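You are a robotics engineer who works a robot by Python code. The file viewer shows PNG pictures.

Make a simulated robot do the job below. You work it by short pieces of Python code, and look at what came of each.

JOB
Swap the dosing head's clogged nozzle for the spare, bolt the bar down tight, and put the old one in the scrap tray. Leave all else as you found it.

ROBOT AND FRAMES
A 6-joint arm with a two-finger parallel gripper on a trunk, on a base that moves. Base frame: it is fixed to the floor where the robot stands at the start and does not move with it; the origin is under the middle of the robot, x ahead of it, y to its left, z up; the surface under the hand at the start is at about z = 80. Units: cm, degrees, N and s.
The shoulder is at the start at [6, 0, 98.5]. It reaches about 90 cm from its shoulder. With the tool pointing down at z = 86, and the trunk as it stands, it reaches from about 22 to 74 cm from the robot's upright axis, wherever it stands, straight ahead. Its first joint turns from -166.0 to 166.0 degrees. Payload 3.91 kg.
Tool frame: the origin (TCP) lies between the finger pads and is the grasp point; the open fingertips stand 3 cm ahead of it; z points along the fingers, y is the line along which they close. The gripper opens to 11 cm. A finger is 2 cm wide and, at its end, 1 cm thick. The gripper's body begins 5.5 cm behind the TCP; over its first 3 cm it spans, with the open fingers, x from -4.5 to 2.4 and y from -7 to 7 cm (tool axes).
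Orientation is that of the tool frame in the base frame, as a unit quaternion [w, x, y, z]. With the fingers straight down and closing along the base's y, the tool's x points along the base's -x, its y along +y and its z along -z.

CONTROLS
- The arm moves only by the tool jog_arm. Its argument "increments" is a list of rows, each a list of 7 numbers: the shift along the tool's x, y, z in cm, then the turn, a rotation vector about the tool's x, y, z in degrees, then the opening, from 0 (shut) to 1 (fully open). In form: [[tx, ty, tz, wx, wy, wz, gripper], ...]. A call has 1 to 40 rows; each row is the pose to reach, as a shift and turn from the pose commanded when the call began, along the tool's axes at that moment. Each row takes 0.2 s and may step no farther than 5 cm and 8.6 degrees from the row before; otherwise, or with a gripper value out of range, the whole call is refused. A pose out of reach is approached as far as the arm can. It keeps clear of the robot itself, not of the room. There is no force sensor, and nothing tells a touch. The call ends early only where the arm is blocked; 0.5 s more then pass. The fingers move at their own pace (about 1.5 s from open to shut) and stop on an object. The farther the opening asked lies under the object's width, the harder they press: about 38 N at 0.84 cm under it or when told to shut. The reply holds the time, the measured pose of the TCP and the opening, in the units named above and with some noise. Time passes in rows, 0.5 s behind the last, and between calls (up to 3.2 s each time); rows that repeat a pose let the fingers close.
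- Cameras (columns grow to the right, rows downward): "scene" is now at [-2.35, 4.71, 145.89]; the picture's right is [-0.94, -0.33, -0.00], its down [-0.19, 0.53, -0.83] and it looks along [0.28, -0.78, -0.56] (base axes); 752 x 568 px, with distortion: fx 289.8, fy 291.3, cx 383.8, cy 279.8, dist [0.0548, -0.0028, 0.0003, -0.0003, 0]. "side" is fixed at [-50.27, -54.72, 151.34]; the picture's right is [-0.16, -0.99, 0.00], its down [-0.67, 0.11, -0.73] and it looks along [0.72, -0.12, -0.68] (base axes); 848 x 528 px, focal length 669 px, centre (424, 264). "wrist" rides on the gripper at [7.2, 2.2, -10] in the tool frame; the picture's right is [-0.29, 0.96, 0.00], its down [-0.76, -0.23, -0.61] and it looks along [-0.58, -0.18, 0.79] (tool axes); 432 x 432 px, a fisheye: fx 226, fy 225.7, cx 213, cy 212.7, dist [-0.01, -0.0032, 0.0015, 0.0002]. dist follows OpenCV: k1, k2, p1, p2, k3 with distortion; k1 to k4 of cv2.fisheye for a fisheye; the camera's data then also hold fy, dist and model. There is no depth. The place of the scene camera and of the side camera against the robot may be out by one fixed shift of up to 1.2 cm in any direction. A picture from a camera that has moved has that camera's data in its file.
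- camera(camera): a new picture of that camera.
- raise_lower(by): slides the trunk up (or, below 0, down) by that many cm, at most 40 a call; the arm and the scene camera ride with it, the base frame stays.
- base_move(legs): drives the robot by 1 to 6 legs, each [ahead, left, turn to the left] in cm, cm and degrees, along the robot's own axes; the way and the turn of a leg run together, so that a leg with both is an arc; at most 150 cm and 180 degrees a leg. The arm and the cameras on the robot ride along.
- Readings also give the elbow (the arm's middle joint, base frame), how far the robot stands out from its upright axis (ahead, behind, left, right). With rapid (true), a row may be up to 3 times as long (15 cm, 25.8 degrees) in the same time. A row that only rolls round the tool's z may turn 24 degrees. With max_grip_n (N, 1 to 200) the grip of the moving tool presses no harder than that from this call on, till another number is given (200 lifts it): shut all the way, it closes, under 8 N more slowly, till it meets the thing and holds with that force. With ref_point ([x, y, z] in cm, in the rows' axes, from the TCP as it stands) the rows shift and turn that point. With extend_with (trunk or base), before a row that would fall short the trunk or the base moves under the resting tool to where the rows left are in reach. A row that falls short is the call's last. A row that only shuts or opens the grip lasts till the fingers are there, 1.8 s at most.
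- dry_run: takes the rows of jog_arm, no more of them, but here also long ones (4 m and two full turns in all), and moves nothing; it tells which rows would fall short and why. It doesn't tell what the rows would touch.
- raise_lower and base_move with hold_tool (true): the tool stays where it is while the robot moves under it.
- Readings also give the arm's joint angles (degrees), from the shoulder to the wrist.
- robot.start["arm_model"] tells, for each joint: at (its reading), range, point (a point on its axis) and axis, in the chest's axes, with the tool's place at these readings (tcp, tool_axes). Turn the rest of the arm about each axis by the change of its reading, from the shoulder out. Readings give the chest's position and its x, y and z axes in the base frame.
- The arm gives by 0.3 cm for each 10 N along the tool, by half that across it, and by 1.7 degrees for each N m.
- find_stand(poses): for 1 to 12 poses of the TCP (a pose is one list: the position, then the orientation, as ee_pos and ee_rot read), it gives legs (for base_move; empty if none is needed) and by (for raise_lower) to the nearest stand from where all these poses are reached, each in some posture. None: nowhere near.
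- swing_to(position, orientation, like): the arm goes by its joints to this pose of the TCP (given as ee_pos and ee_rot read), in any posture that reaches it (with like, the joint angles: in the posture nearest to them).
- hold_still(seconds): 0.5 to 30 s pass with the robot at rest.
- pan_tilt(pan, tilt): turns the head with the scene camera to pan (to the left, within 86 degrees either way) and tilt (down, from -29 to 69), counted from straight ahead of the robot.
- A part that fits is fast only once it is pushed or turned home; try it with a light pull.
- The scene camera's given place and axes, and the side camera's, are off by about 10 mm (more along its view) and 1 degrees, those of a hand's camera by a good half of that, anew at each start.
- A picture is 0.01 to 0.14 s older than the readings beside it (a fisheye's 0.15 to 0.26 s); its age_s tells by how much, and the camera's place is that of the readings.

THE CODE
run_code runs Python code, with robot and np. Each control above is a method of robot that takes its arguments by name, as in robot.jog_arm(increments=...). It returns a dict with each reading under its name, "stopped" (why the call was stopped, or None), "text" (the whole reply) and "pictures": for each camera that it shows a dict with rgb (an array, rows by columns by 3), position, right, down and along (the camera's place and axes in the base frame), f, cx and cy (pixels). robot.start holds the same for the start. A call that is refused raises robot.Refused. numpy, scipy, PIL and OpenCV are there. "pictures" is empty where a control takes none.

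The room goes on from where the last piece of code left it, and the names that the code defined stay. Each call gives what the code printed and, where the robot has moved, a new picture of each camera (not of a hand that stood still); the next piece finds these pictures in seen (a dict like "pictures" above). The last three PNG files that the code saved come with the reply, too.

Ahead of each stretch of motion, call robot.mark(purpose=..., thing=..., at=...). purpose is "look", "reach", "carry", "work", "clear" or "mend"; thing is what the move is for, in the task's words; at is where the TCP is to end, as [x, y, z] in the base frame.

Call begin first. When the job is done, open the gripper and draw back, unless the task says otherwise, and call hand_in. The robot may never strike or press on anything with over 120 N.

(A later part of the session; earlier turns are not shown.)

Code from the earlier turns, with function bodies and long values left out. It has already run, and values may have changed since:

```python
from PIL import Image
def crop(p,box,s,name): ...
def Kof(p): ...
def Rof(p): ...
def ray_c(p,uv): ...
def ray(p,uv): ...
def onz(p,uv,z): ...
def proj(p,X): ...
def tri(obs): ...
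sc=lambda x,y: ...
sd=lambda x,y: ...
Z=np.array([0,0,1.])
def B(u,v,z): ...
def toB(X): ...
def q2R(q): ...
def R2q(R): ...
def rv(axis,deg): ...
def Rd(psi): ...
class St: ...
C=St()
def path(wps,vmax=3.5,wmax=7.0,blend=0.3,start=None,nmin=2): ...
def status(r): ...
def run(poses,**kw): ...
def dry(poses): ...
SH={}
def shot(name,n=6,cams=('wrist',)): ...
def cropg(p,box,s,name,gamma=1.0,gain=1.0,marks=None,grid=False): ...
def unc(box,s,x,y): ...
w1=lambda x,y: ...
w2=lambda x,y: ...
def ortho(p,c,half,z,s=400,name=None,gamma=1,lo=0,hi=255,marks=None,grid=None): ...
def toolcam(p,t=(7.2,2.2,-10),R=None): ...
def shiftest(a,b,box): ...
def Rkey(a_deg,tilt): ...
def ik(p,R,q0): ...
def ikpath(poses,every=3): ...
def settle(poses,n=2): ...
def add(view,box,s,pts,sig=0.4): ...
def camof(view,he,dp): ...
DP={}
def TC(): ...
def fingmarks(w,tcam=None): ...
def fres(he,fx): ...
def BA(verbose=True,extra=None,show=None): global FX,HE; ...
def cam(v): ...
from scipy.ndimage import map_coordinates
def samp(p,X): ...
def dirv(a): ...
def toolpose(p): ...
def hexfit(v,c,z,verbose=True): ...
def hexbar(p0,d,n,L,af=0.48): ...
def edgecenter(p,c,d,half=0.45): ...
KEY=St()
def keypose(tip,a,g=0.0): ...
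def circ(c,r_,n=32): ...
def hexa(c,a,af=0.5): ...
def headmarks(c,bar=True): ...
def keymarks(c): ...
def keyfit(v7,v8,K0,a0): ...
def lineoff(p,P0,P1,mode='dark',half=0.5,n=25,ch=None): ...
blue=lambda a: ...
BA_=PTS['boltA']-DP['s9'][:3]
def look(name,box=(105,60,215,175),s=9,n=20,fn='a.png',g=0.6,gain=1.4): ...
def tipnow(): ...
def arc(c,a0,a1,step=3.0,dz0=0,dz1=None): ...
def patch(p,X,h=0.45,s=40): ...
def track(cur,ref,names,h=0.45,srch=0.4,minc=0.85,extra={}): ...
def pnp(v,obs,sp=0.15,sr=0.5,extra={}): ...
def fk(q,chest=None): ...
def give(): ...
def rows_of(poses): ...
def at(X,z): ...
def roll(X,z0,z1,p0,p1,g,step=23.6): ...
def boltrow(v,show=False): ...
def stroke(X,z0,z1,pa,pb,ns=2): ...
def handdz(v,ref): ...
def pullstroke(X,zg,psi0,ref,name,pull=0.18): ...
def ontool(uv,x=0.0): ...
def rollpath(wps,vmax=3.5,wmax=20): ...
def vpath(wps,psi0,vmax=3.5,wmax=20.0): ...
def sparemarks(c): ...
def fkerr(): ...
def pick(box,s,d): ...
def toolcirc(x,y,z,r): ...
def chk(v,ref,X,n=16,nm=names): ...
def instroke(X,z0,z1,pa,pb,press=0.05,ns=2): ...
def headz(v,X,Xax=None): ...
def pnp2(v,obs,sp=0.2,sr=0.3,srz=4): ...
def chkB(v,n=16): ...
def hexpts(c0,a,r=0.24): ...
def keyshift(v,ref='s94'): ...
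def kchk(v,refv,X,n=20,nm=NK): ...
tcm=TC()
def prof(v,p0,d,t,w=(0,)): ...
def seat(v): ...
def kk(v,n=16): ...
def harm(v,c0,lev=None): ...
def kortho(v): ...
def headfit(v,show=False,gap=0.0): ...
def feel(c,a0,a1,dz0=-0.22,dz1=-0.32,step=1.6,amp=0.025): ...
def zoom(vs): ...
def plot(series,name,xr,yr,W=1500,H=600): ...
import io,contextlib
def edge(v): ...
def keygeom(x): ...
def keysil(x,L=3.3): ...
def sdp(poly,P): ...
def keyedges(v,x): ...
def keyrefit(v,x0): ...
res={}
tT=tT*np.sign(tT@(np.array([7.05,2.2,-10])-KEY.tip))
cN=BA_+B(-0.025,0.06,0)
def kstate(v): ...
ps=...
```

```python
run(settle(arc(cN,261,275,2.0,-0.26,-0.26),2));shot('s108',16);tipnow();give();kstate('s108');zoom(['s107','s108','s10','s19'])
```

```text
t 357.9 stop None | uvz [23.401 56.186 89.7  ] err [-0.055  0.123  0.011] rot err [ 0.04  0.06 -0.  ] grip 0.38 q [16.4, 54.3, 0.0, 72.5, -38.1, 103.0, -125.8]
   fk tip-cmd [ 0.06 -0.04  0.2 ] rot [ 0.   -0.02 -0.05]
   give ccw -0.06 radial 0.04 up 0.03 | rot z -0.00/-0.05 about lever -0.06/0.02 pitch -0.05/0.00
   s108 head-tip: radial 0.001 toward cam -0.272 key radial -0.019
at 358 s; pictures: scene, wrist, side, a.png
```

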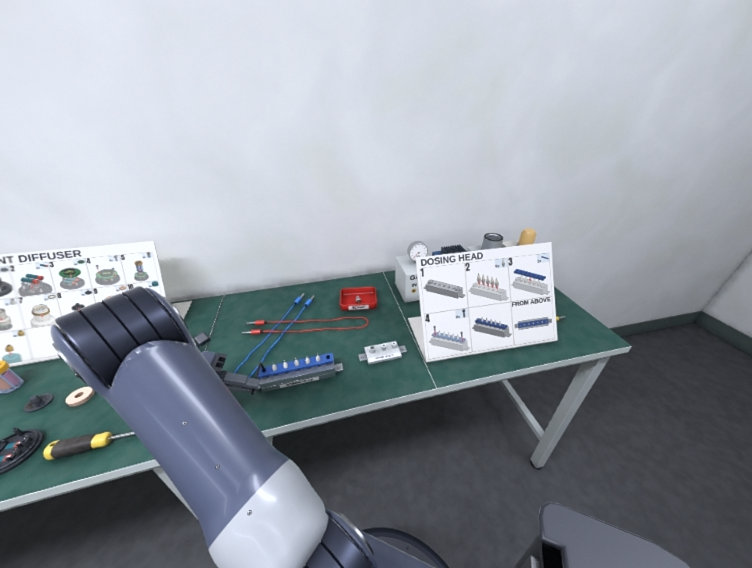

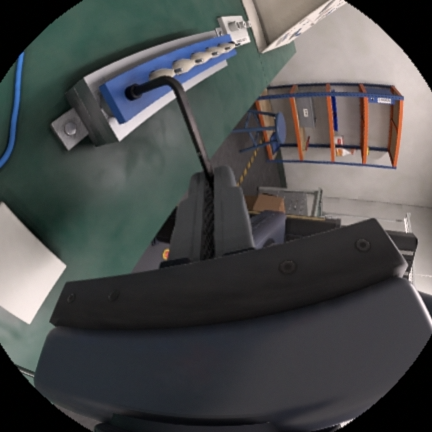

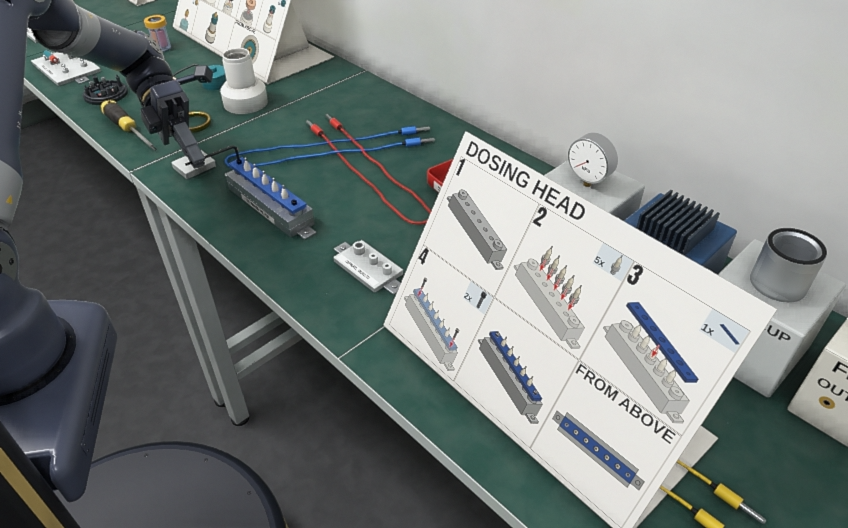

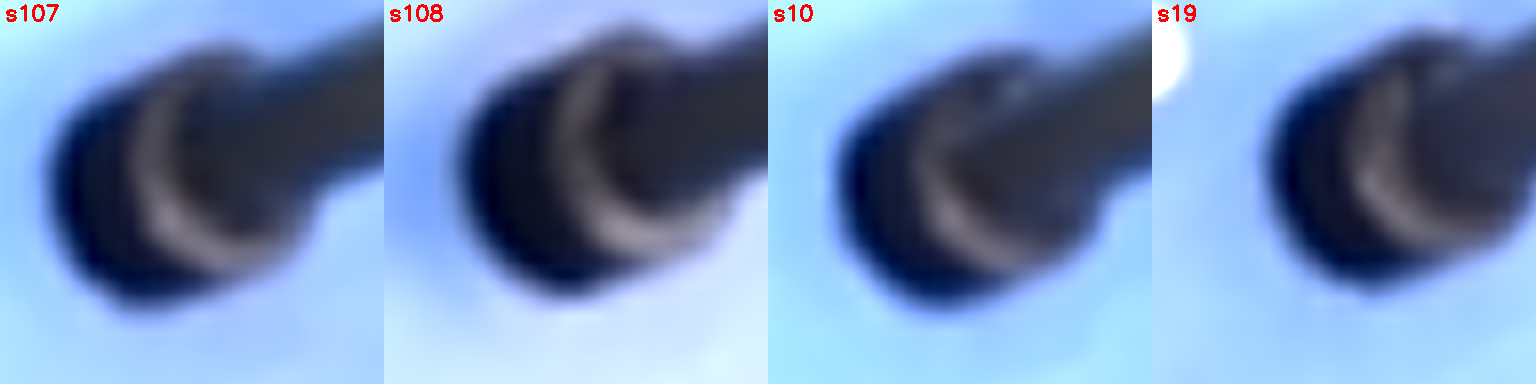

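```python
ps=[keypose(cN-0.34*Z,275),keypose(cN-0.42*Z,275.5)]+arc(cN,275.5,283,1.5,-0.42)
ikpath(ps+[keypose(cN-0.42*Z,289)],0)
run(settle(ps,2));shot('s109',16);tipnow();give();kstate('s109');zoom(['s108','s109','s10','s19'])
def keyline(v):
    """lever's sideways place in the picture (px, + = left) near the bend and near the fingers"""
    K=KEY.tip-3.3*KEY.s;g=SH[v]['f32'][...,1:].max(2);t=np.arange(0.5,8,0.05);o=[]
    for ls in ((1.3,1.6,1.9),(4.0,4.3,4.6)):
        e=[]
        for l in ls:
            p=proj(tcm,K+l*KEY.a)[0];d=proj(tcm,K+(l+0.1)*KEY.a)[0]-p;d/=np.linalg.norm(d);n=np.array([-d[1],d[0]])
            pr=map_coordinates(g,[p[1]+t*n[1],p[0]+t*n[0]],order=3);e.append(t[np.argmax(np.gradient(pr))])
        o.append(round(float(np.median(e)),2))
    return o
print([keyline(v) for v in ('s104','s107','s108','s109')])
```

```text
min [  16.   55.   61.  -38.  103. -126.] max [  19.   60.   73.  -30.  113. -121.] maxstep [1. 2. 5. 3. 4. 2.]
t 359.8 stop None | uvz [24.27  56.529 89.74 ] err [-0.097  0.031  0.211] rot err [-0.15 -0.39  0.11] grip 0.38 q [17.9, 57.4, 0.0, 66.3, -34.0, 108.7, -123.3]
   fk tip-cmd [-0.02 -0.06  0.31] rot [-0.08 -0.3   0.15]
   give ccw 0.03 radial 0.07 up 0.12 | rot z 0.11/0.15 about lever 0.34/0.27 pitch 0.23/0.15
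   s109 head-tip: radial 0.014 toward cam -0.164 key radial -0.022
[[5.25, 4.7], [4.3, 4.2], [5.15, 4.75], [5.4, 5.0]]
at 360 s; pictures: scene, wrist, side, a.png
```

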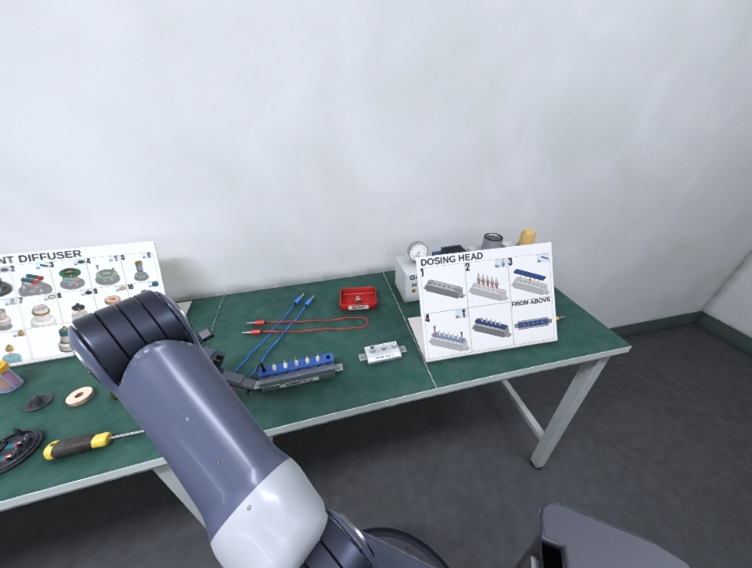

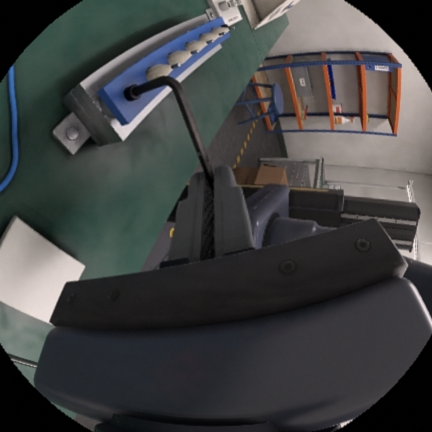

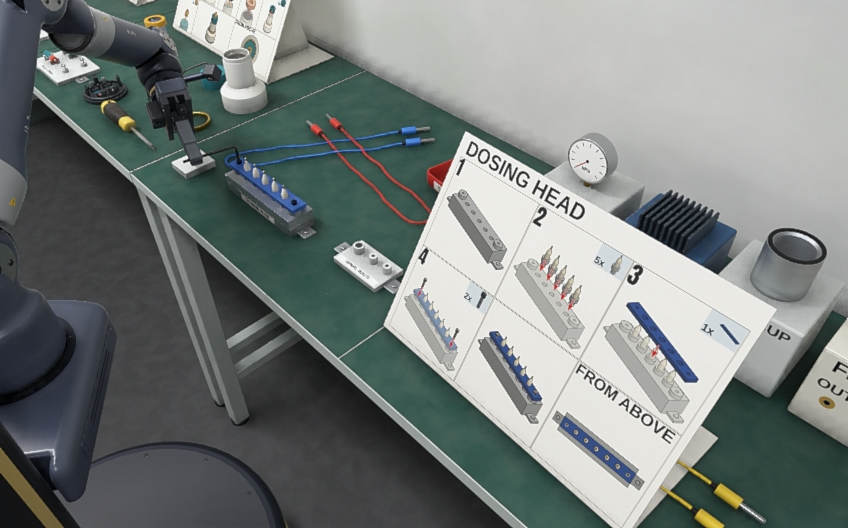

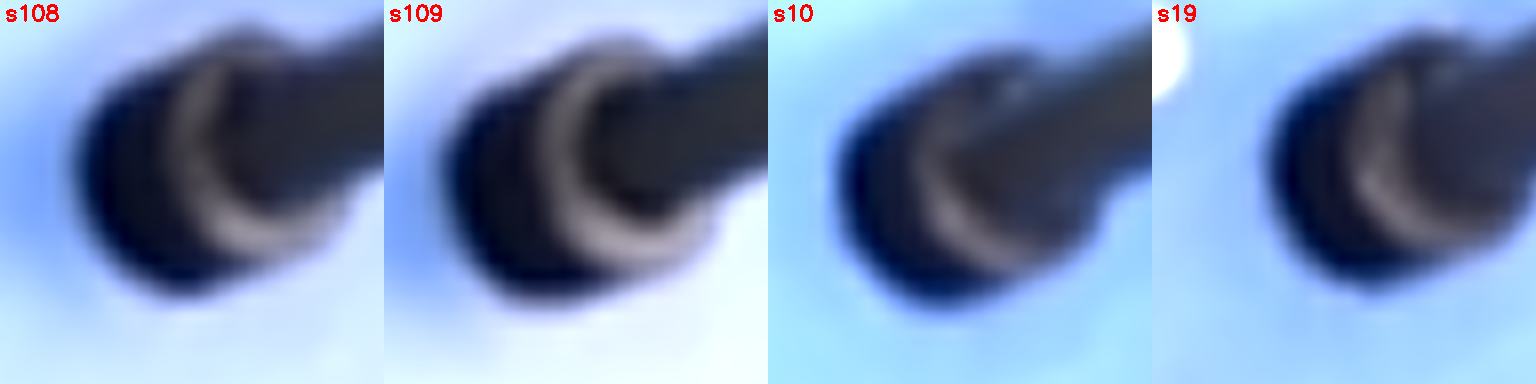

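```python
def tstep(c,a0,a1,v,dz=-0.42,step=1.2):
    run(settle(arc(c,a0,a1,step,dz),2));shot(v,16);tipnow();give();kstate(v);print('   lever px',keyline(v))
tstep(cN,283,286.5,'s110')
def yaw(v,ref,nm):
    DP.pop(v,None);obs=track(cam(v),cam(ref),nm,srch=0.8,minc=0.8);pnp2(v,obs,sp=0.4,sr=0.7,srz=2);d=DP[v];p=SH[v]
    a=p['cR']@KEY.a;t=np.cross(Z,a);gp=p['cR']@np.array([0,0,2.33]);e=d[:3]+np.cross(d[3:],gp)
    print('   %s n %d grip point: ccw %.2f radial %.2f up %.2f | rot z %.2f lever %.2f pitch %.2f'%(v,len(obs),e@t,e@a,e[2],*np.degrees([d[5],d[3:]@a,d[3:]@t])))
NY=['tabA1','tabA2','bodA1','bodA2','kL1','kL2','kR1','kR2','barA1','barA2','barB1','barB2','bodB1','bodB2','n2','n3']
DP.pop('s108',None)
for v in ('s107','s109','s110'): yaw(v,'s108',NY)
Image.fromarray(np.hstack([cropg(SH[v],(115,65,230,190),5,None,0.7,1.3,marks=keymarks(None)) for v in ('s108','s109','s110')])).save('a.png')
```

```text
t 360.9 stop None | uvz [24.598 56.705 89.68 ] err [-0.146 -0.022  0.151] rot err [-0.15  0.   -0.11] grip 0.38 q [18.7, 58.7, 0.0, 63.5, -31.9, 111.0, -122.0]
   fk tip-cmd [-0.   -0.06  0.25] rot [-0.17 -0.04  0.04]
   give ccw 0.02 radial 0.07 up 0.07 | rot z -0.11/0.04 about lever -0.04/-0.01 pitch 0.14/0.17
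   s110 head-tip: radial 0.016 toward cam -0.142 key radial -0.018
   lever px [5.45, 4.85]
   s107 n 9 grip point: ccw -0.02 radial -0.07 up 0.25 | rot z -0.19 lever -0.13 pitch -0.34
   s109 n 11 grip point: ccw 0.11 radial 0.02 up 0.10 | rot z -0.02 lever -0.16 pitch 0.37
   s110 n 9 grip point: ccw 0.15 radial 0.04 up 0.09 | rot z 0.25 lever -0.42 pitch 0.70
at 361 s; pictures: scene, wrist, side, a.png
```

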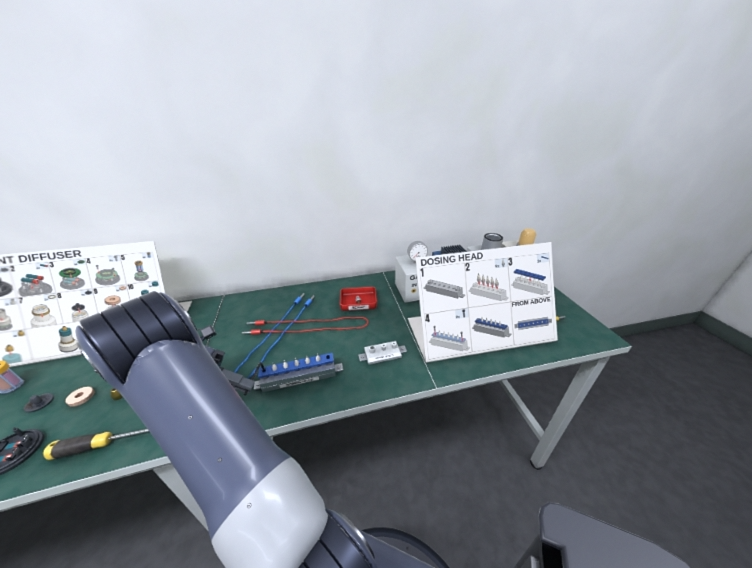

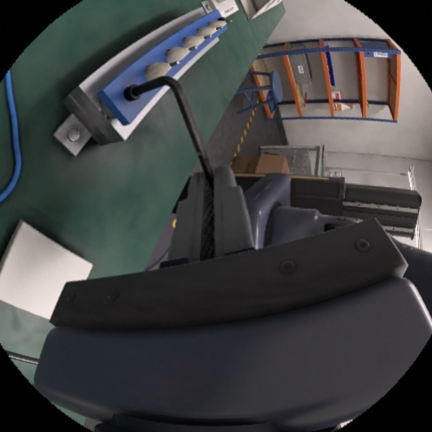

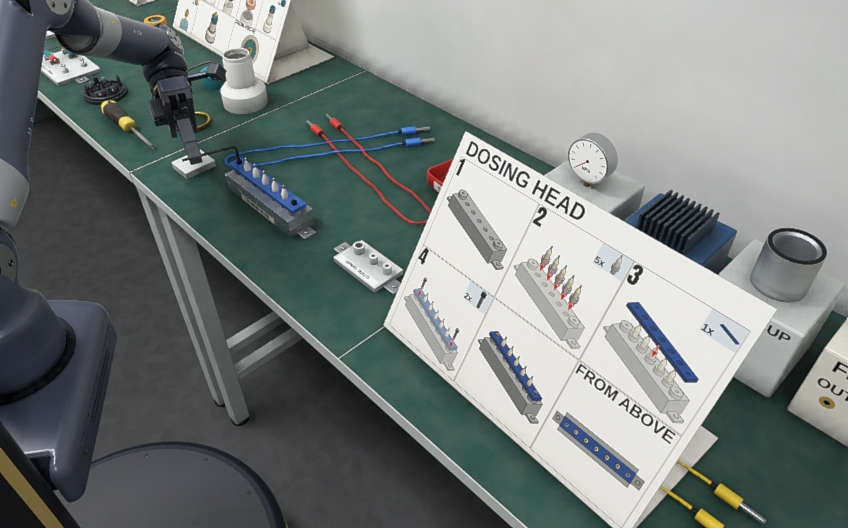

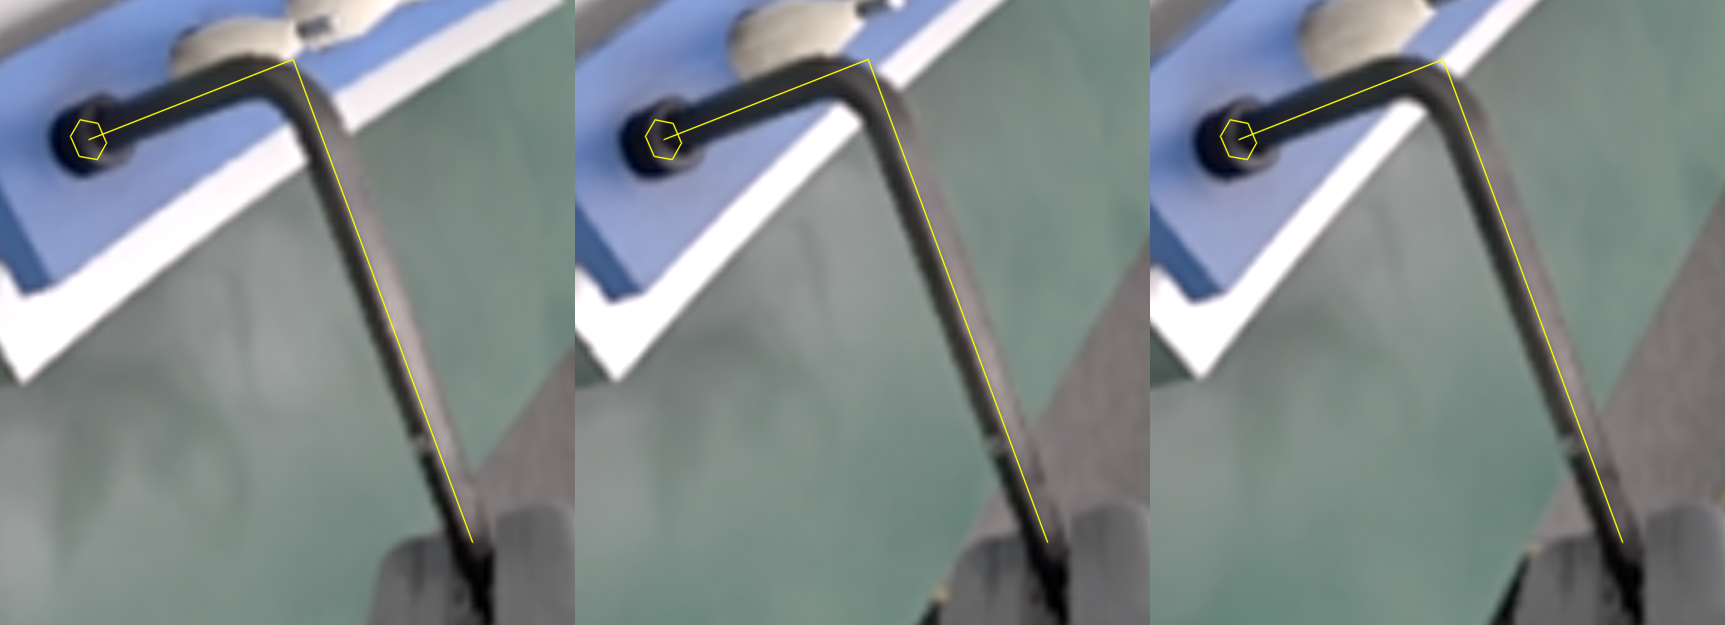

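```python
tstep(cN,286.5,290.5,'s111');yaw('s111','s108',NY)
Image.fromarray(np.hstack([cropg(SH[v],(115,65,230,190),5,None,0.7,1.3,marks=keymarks(None)) for v in ('s108','s110','s111')])).save('a.png')
```

```text
t 362.2 stop None | uvz [25.012 57.002 89.63 ] err [-0.145 -0.014  0.101] rot err [-0.12 -0.32  0.16] grip 0.38 q [19.5, 60.3, 0.0, 60.4, -30.0, 113.8, -120.5]
   fk tip-cmd [-0.02 -0.06  0.23] rot [-0.15 -0.36  0.3 ]
   give ccw 0.06 radial 0.08 up 0.03 | rot z 0.16/0.30 about lever 0.26/0.28 pitch 0.23/0.27
   s111 head-tip: radial 0.020 toward cam -0.154 key radial -0.026
   lever px [5.4, 4.85]
   s111 n 9 grip point: ccw 0.16 radial 0.07 up 0.07 | rot z 0.30 lever -0.41 pitch 0.88
at 362 s; pictures: scene, wrist, side, a.png
```

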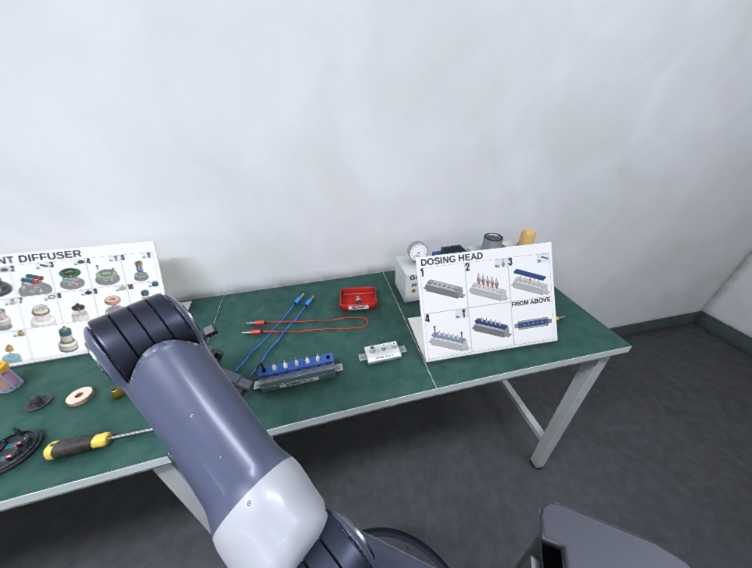

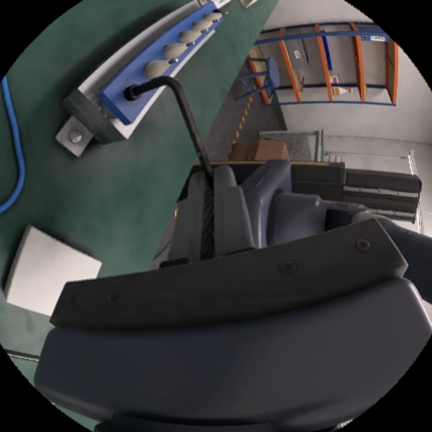

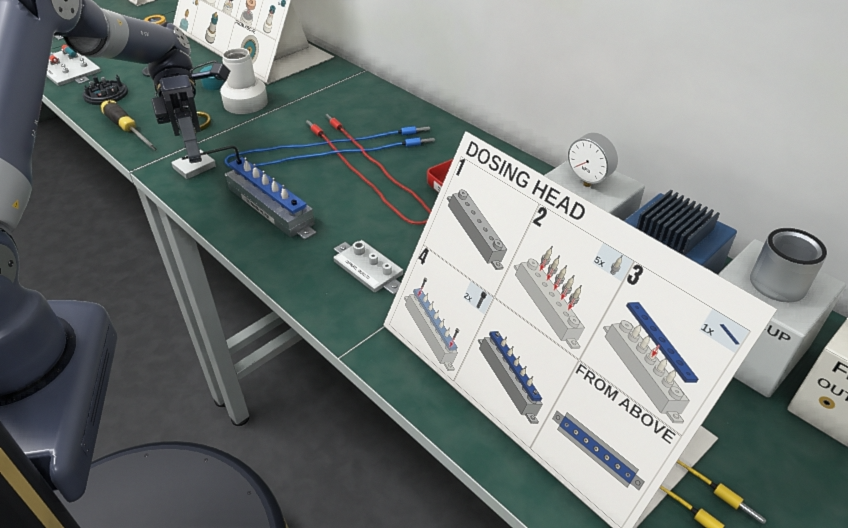

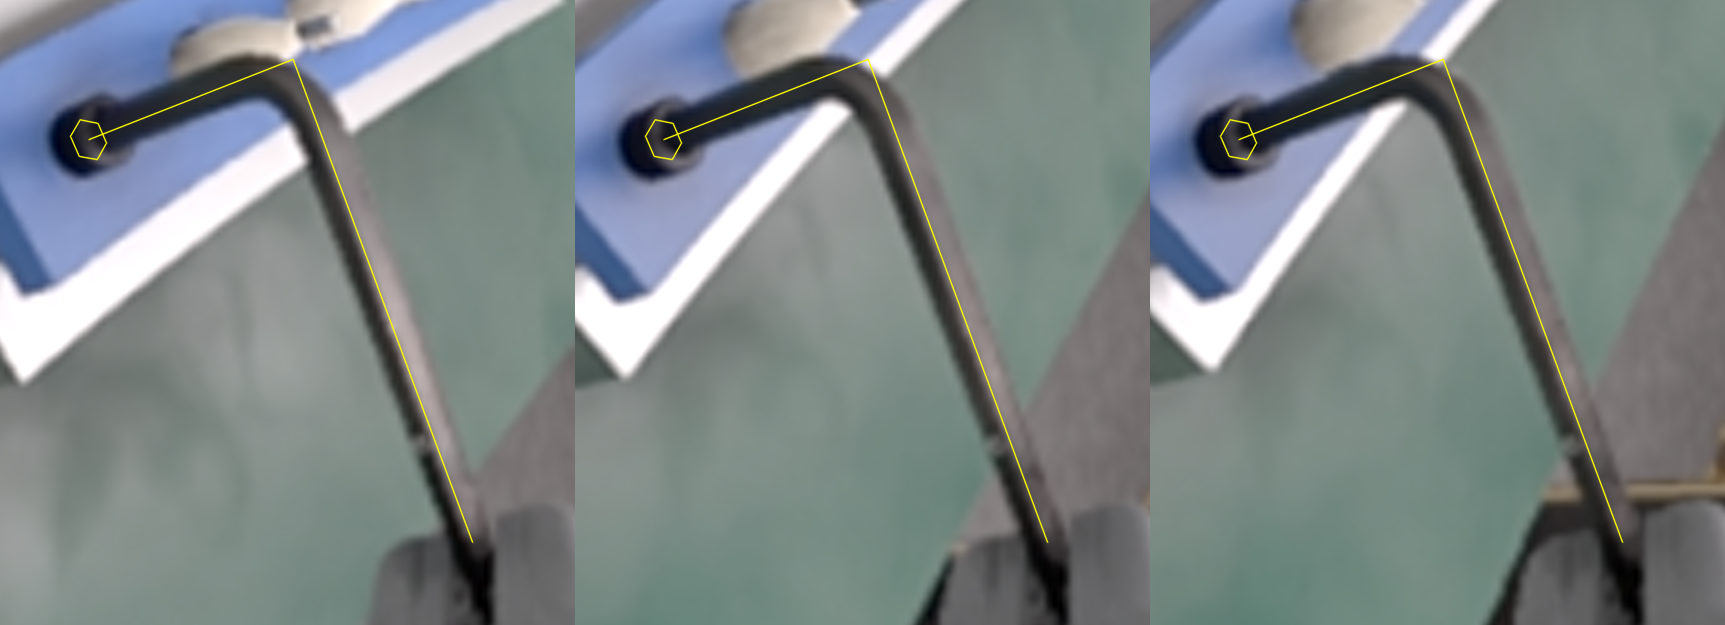

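```python
robot.mark(purpose="work",thing="bolt",at=keypose(cN+1.2*Z,225)[0].round(2).tolist())
ps=[keypose(cN+d*Z,a) for d,a in ((-0.36,288),(-0.3,286),(-0.05,285.5),(0.3,285),(0.7,282))]+arc(cN,282,229,7.0,0.9,1.2)+[keypose(cN+1.2*Z,225.5)]
run(settle(ps,2));tipnow();shot('s112',24)
x,P=keyrefit('s112',res['s104'][0][:4]);res['s112']=(x,P)
def keyupd(v,gap):
    global tT
    xd=res[v][0][:4]-res['s93'][0][:4]*0.7;K,a,s=keygeom(xd);old=KEY.tip.copy();KEY.tip=K+3.3*s;KEY.a=a;KEY.s=s
    print('tip change',(KEY.tip-old).round(3),'cmd tip',toB(C.p+C.R@KEY.tip).round(3))
    g=(C.p+C.R@KEY.tip)[2]-gap
    with contextlib.redirect_stdout(io.StringIO()): headfit2(v,gap=g)
    S=C.p+C.R@headfit2.c;print('socket (commanded frame)',toB(S).round(3));return S
S=keyupd('s112',BA_[2]+0.03);print(toB(S-BA_),toB(cN-BA_))
Image.fromarray(np.hstack([cropg(SH[v],(108,68,200,130),10,None,0.7,1.4,marks=[np.r_[p,p[:1]] for p in keysil(res[v][0])]+list(res[v][1])) for v in ('s104','s112')])).save('a.png')
```

```text
t 365.5 stop None | uvz [17.384 56.273 91.26 ] err [-0.028 -0.13   0.111] rot err [ 0.04 -0.03 -0.11] grip 0.38 q [15.1, 34.7, 0.0, 109.6, -73.3, 66.3, -131.3]
   fk tip-cmd [ 0.1  -0.1   0.15] rot [ 0.18 -0.12 -0.04]
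s112 roll 0.3 thy 2.9 dx 0.007 dy -0.013 bias -0.11 rms 0.76 n 32
tip change [0.013 0.032 0.049] cmd tip [20.77  62.839 86.76 ]
socket (commanded frame) [20.803 62.778 85.584]
[-0.025  0.049  0.028] [-0.025  0.06   0.   ]
at 366 s; pictures: scene, wrist, side, a.png
```

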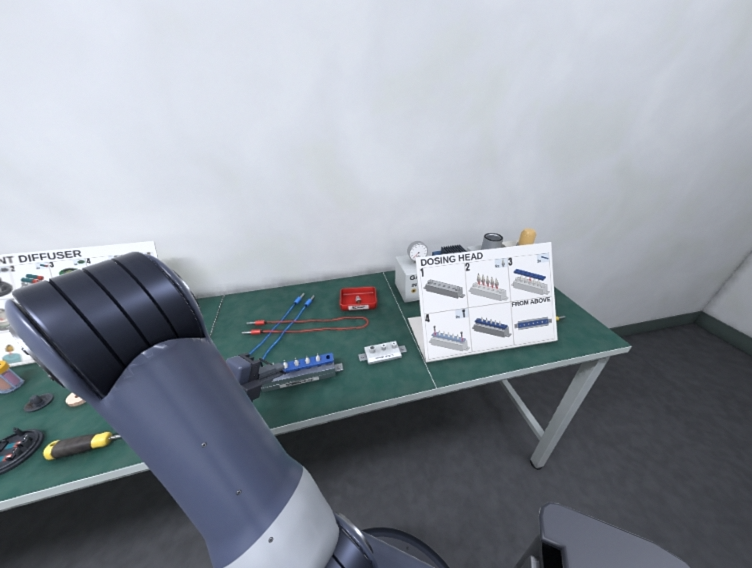

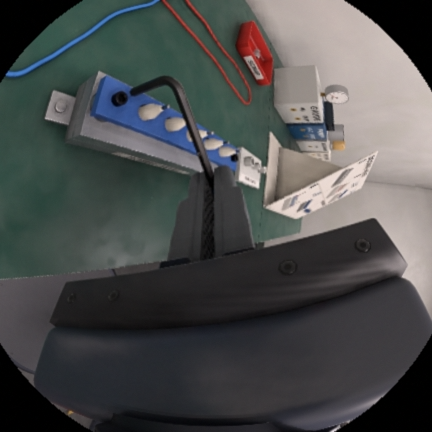

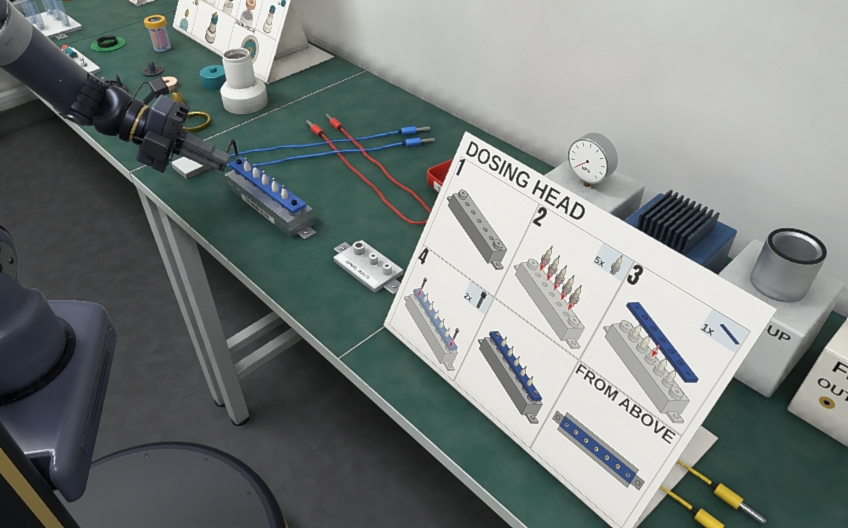

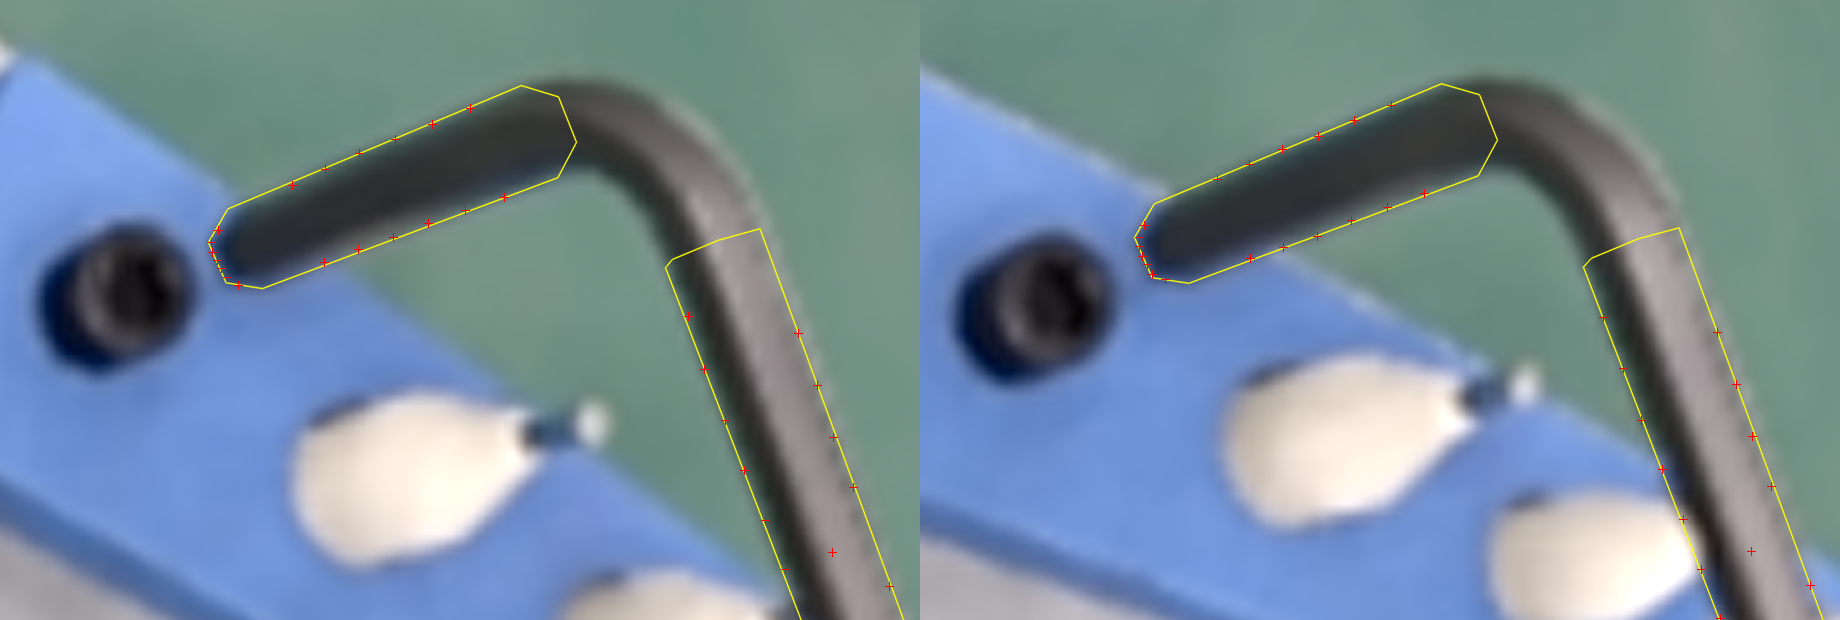

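```python
cN=BA_+B(-0.025,0.055,0)
ps=[keypose(cN+d*Z,a) for d,a in ((0.8,223.5),(0.35,222),(0.1,221.5),(-0.05,222),(-0.15,223),(-0.22,224),(-0.27,225))]
run(settle(ps,2));shot('s113',16);tipnow();give();kstate('s113');print(keyline('s113'));zoom(['s105','s113','s108','s14'])
```

```text
t 367.4 stop None | uvz [17.191 56.554 89.85 ] err [-0.144  0.109  0.122] rot err [-0.01 -0.02 -0.2 ] grip 0.38 q [15.8, 36.2, 0.0, 110.0, -74.1, 64.2, -129.7]
   fk tip-cmd [-0.   -0.01  0.17] rot [-0.02  0.02 -0.11]
   give ccw -0.02 radial 0.01 up 0.00 | rot z -0.20/-0.11 about lever 0.02/-0.01 pitch -0.01/0.03
   s113 head-tip: radial 0.014 toward cam -0.159 key radial -0.017
[5.05, 4.6]
at 367 s; pictures: scene, wrist, side, a.png
```

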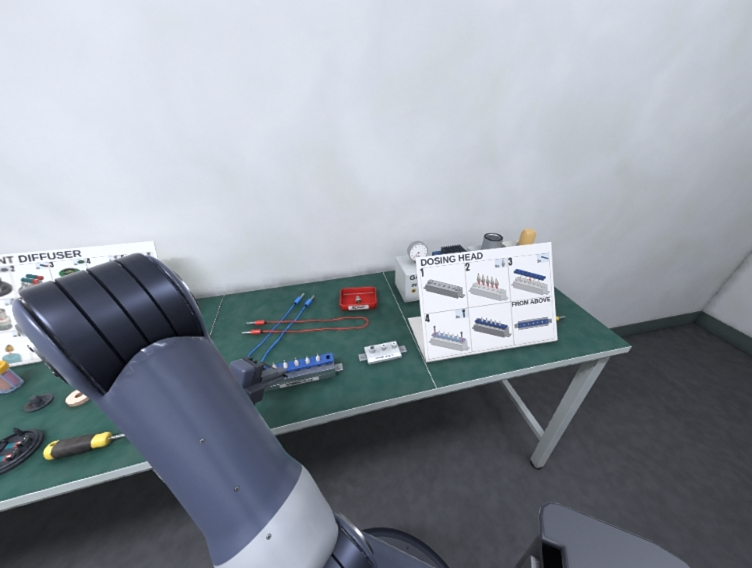

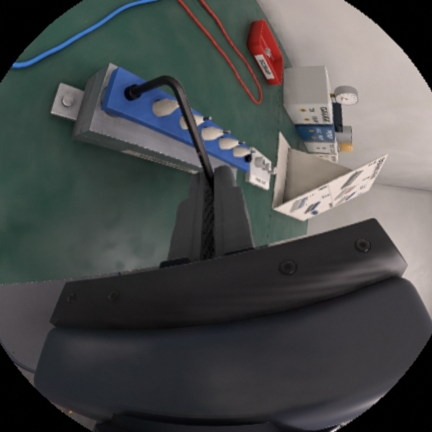

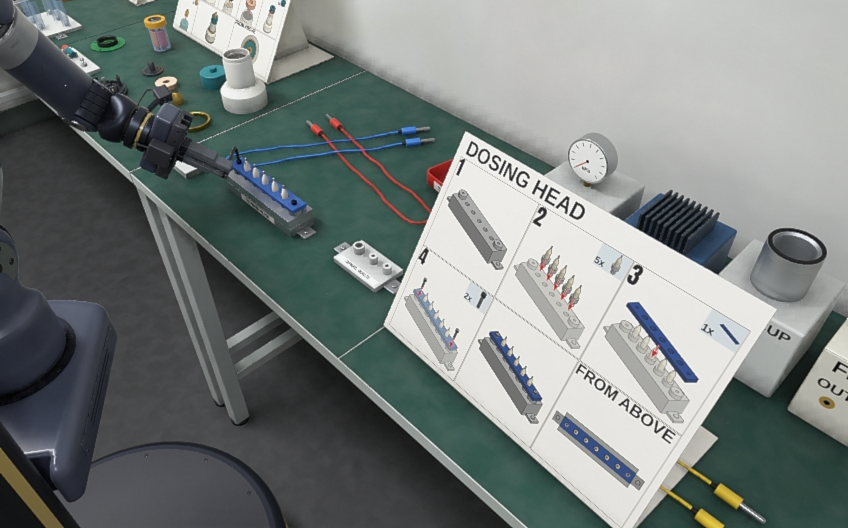

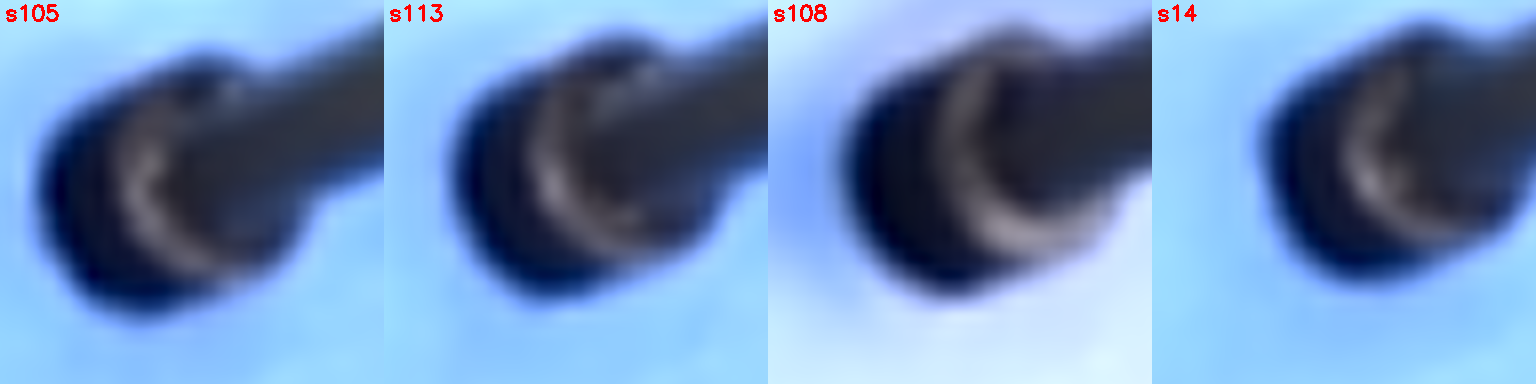

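```python
def gv():
    pf,Rf=fk(C.last['joint angles']);a=C.R@KEY.a;t=np.cross(Z,a);gp=np.array([0,0,2.33])
    return ((pf+Rf@gp)-(C.p+C.R@gp))@t
run([keypose(cN-0.36*Z,225.5),keypose(cN-0.44*Z,226.5)]+settle(arc(cN,226.5,235,1.7,-0.44),1));shot('s114',12);give();kstate('s114');print(keyline('s114'),'gv %.2f'%gv());yaw('s114','s113',NY)
a=235;k=0
while gv()<0.22 and a<255:
    run(settle(arc(cN,a,a+5,1.7,-0.44),1));a+=5;k+=1;v='s%d'%(114+k);shot(v,12);give();kstate(v);print(a,keyline(v),'gv %.2f'%gv());yaw(v,'s113',NY)
aA=a;kA=114+k
Image.fromarray(np.hstack([cropg(SH[v_],(115,65,230,190),5,None,0.7,1.3,marks=keymarks(None)) for v_ in ('s113','s114','s%d'%kA)])).save('a.png')
```

```text
t 369.1 stop None | uvz [18.043 56.144 89.73 ] err [-0.446  0.205  0.172] rot err [-0.43 -0.04  0.46] grip 0.38 q [14.1, 39.4, 0.0, 103.8, -65.2, 71.4, -130.0]
   give ccw 0.01 radial -0.02 up 0.06 | rot z 0.46/0.58 about lever 0.28/0.36 pitch 0.33/0.26
   s114 head-tip: radial 0.026 toward cam -0.223 key radial -0.016
[5.2, 4.8] gv 0.02
   s114 n 8 grip point: ccw 0.29 radial 0.11 up -0.17 | rot z 2.09 lever 0.27 pitch 1.21
t 370.0 stop None | uvz [18.915 55.882 89.73 ] err [-0.179  0.118  0.172] rot err [-0.   -0.13  0.23] grip 0.38 q [13.8, 41.0, 0.0, 100.0, -60.4, 75.5, -130.6]
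   give ccw 0.01 radial 0.02 up 0.13 | rot z 0.23/0.15 about lever 0.11/0.22 pitch -0.07/0.06
   s115 head-tip: radial 0.025 toward cam -0.217 key radial -0.019
240 [5.05, 4.7] gv 0.02
   s115 n 7 grip point: ccw -0.12 radial 0.17 up 0.04 | rot z 0.22 lever 1.20 pitch 0.80
t 371.2 stop None | uvz [19.521 55.618 89.66 ] err [-0.192 -0.023  0.102] rot err [-0.27 -0.09  0.06] grip 0.4 q [13.6, 42.8, 0.0, 96.3, -56.5, 79.5, -130.3]
   give ccw -0.01 radial 0.03 up 0.12 | rot z 0.06/0.02 about lever 0.20/0.39 pitch 0.21/0.16
   s116 head-tip: radial 0.027 toward cam -0.212 key radial -0.024
245 [5.15, 4.75] gv -0.01
   s116 n 5 grip point: ccw 0.13 radial 0.05 up -0.16 | rot z 0.98 lever 0.94 pitch 0.96
t 372.0 stop None | uvz [20.151 55.724 89.7  ] err [-0.188  0.151  0.142] rot err [ 0.16 -0.21  0.24] grip 0.4 q [13.8, 44.5, 0.0, 92.5, -52.9, 83.3, -130.5]
   give ccw 0.05 radial -0.01 up 0.16 | rot z 0.24/0.17 about lever 0.15/0.33 pitch -0.22/-0.13
   s117 head-tip: radial 0.026 toward cam -0.217 key radial -0.021
250 [5.2, 4.65] gv 0.05
   s117 n 5 grip point: ccw -0.03 radial -0.07 up 0.26 | rot z -0.03 lever 0.04 pitch -1.04
t 372.9 stop None | uvz [20.721 55.655 89.69 ] err [-0.248  0.095  0.132] rot err [-0.12 -0.52  0.2 ] grip 0.4 q [13.9, 46.4, 0.0, 88.8, -49.7, 87.1, -129.6]
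   give ccw -0.02 radial 0.03 up 0.10 | rot z 0.20/0.27 about lever 0.54/0.52 pitch -0.01/0.10
   s118 head-tip: radial 0.025 toward cam -0.201 key radial -0.021
255 [5.25, 4.65] gv -0.01
   s118 n 4 grip point: ccw 0.15 radial 0.00 up 0.10 | rot z 1.29 lever 0.46 pitch -0.01
at 373 s; pictures: scene, wrist, side, a.png
```

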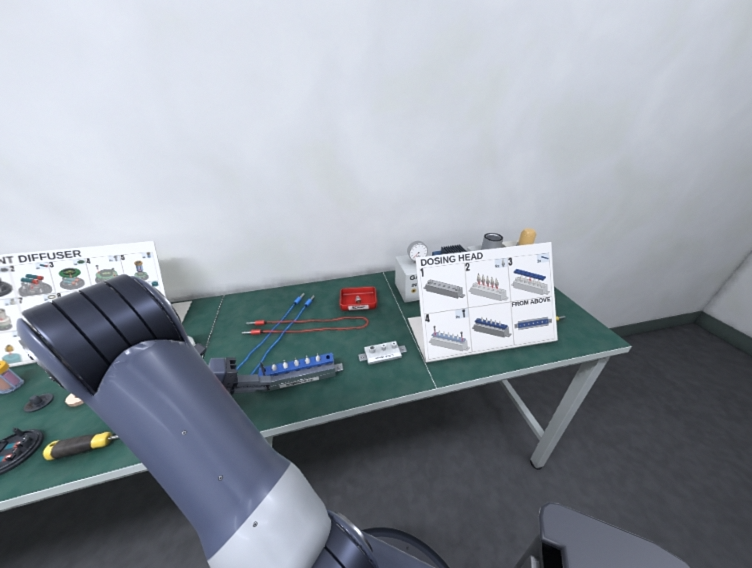

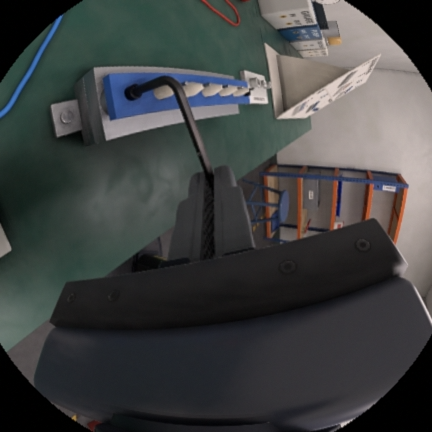

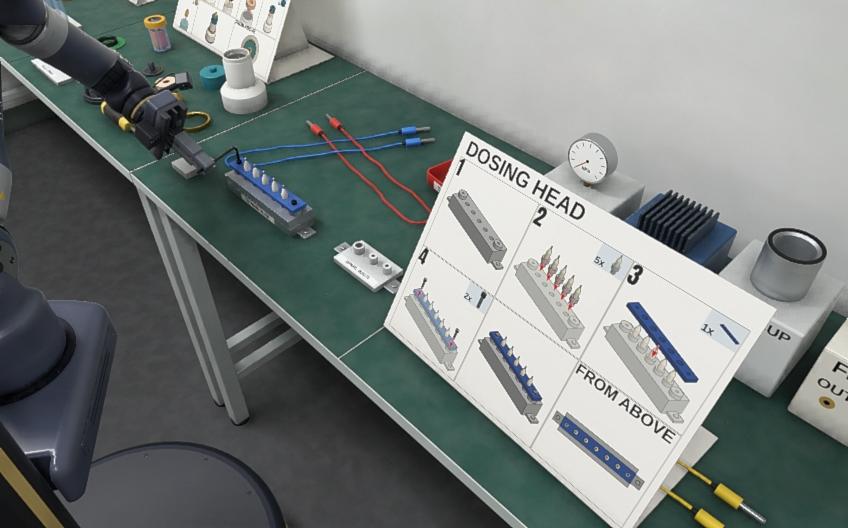

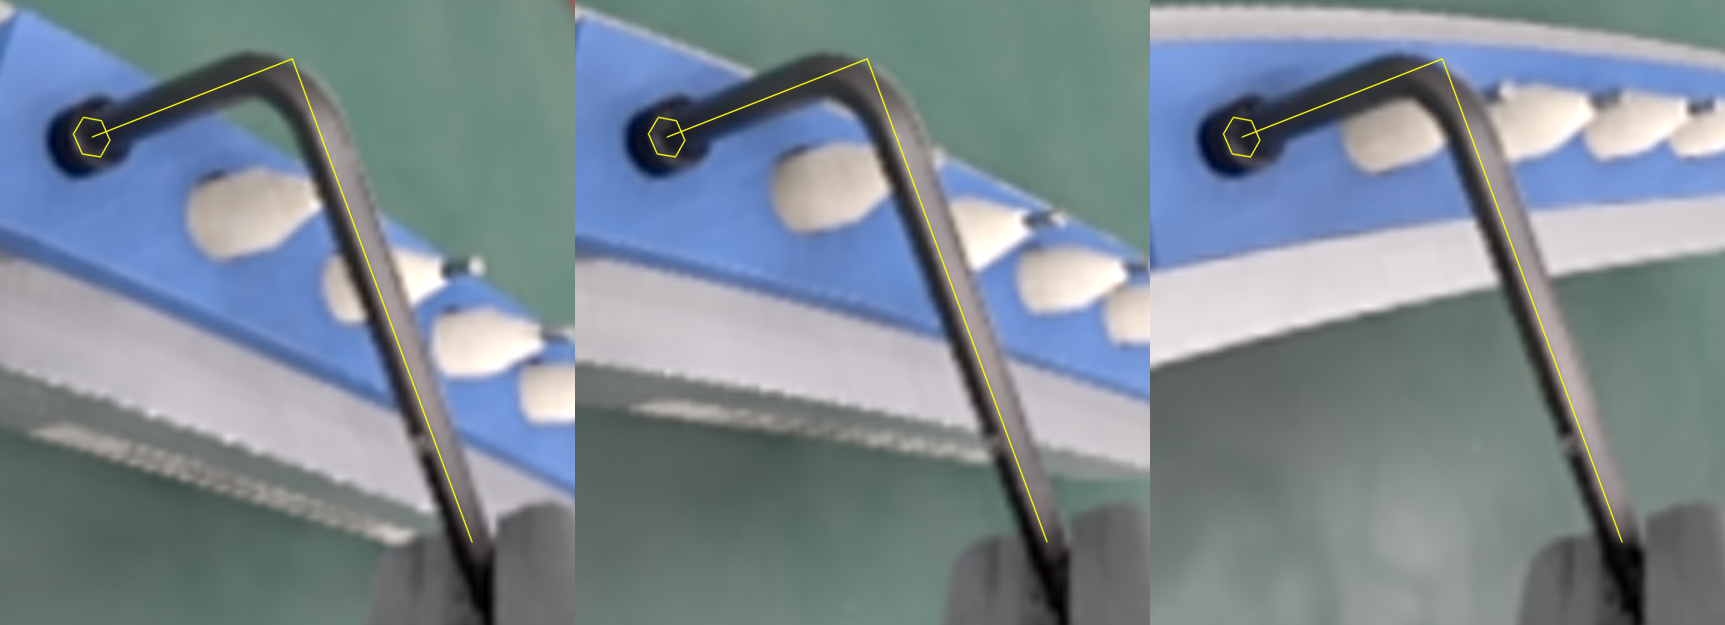

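```python
a=255;k=118
while gv()<0.2 and a<288:
    a2=min(a+5.5,290);run(settle(arc(cN,a,a2,1.9,-0.44),1));a=a2;k+=1;v='s%d'%k;shot(v,12);give();kstate(v);print(a,keyline(v),'gv %.2f'%gv())
aA=a;kA=k
Image.fromarray(np.hstack([cropg(SH[v_],(115,65,230,190),5,None,0.7,1.3,marks=keymarks(None)) for v_ in ('s118','s%d'%(kA-1),'s%d'%kA)])).save('a.png')
```

```text
t 374.0 stop None | uvz [21.548 55.653 89.67 ] err [-0.113  0.043  0.112] rot err [-0.23 -0.49  0.25] grip 0.4 q [14.4, 48.3, 0.0, 84.7, -46.3, 91.2, -128.8]
   give ccw 0.03 radial 0.07 up 0.12 | rot z 0.25/0.32 about lever 0.52/0.54 pitch 0.14/0.17
   s119 head-tip: radial 0.026 toward cam -0.183 key radial -0.019
260.5 [5.3, 4.75] gv 0.04
t 375.0 stop None | uvz [22.278 55.791 89.77 ] err [-0.067  0.066  0.212] rot err [-0.14 -0.58  0.55] grip 0.4 q [15.1, 50.3, 0.0, 80.5, -43.1, 95.2, -128.0]
   give ccw 0.08 radial 0.07 up 0.11 | rot z 0.55/0.50 about lever 0.59/0.51 pitch 0.09/0.06
   s120 head-tip: radial 0.017 toward cam -0.167 key radial -0.017
266.0 [5.4, 4.9] gv 0.09
t 375.9 stop None | uvz [22.873 55.896 89.66 ] err [-0.141 -0.009  0.102] rot err [ 0.03 -0.51  0.46] grip 0.4 q [15.9, 52.4, 0.0, 76.1, -39.9, 99.4, -126.8]
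   give ccw 0.07 radial 0.10 up 0.11 | rot z 0.46/0.43 about lever 0.51/0.54 pitch -0.02/0.02
   s121 head-tip: radial 0.010 toward cam -0.159 key radial -0.018
271.5 [5.35, 4.75] gv 0.08
t 376.9 stop None | uvz [23.499 56.168 89.67 ] err [-0.165  0.02   0.112] rot err [-0.1  -0.35  0.47] grip 0.4 q [16.8, 54.5, 0.0, 71.7, -36.9, 103.4, -125.3]
   give ccw 0.04 radial 0.09 up 0.09 | rot z 0.47/0.49 about lever 0.33/0.53 pitch 0.14/0.12
   s122 head-tip: radial 0.009 toward cam -0.138 key radial -0.016
277.0 [5.45, 4.9] gv 0.05
t 377.8 stop None | uvz [24.029 56.315 89.67 ] err [-0.257 -0.138  0.112] rot err [ 0.08 -0.13  0.48] grip 0.4 q [18.0, 56.3, 0.0, 67.5, -33.8, 107.1, -123.8]
   give ccw 0.13 radial 0.06 up 0.17 | rot z 0.48/0.52 about lever 0.14/0.16 pitch -0.05/0.05
   s123 head-tip: radial 0.007 toward cam -0.141 key radial -0.016
282.5 [5.45, 4.9] gv 0.13
t 378.7 stop None | uvz [24.612 56.861 89.77 ] err [-0.265  0.045  0.212] rot err [ 0.19 -0.21  0.53] grip 0.4 q [19.1, 58.5, 0.0, 63.1, -30.8, 111.0, -121.8]
   give ccw 0.11 radial 0.09 up 0.10 | rot z 0.53/0.56 about lever 0.26/0.24 pitch -0.12/0.01
   s124 head-tip: radial 0.007 toward cam -0.121 key radial -0.019
288.0 [5.4, 4.8] gv 0.11
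at 379 s; pictures: scene, wrist, side, a.png
```

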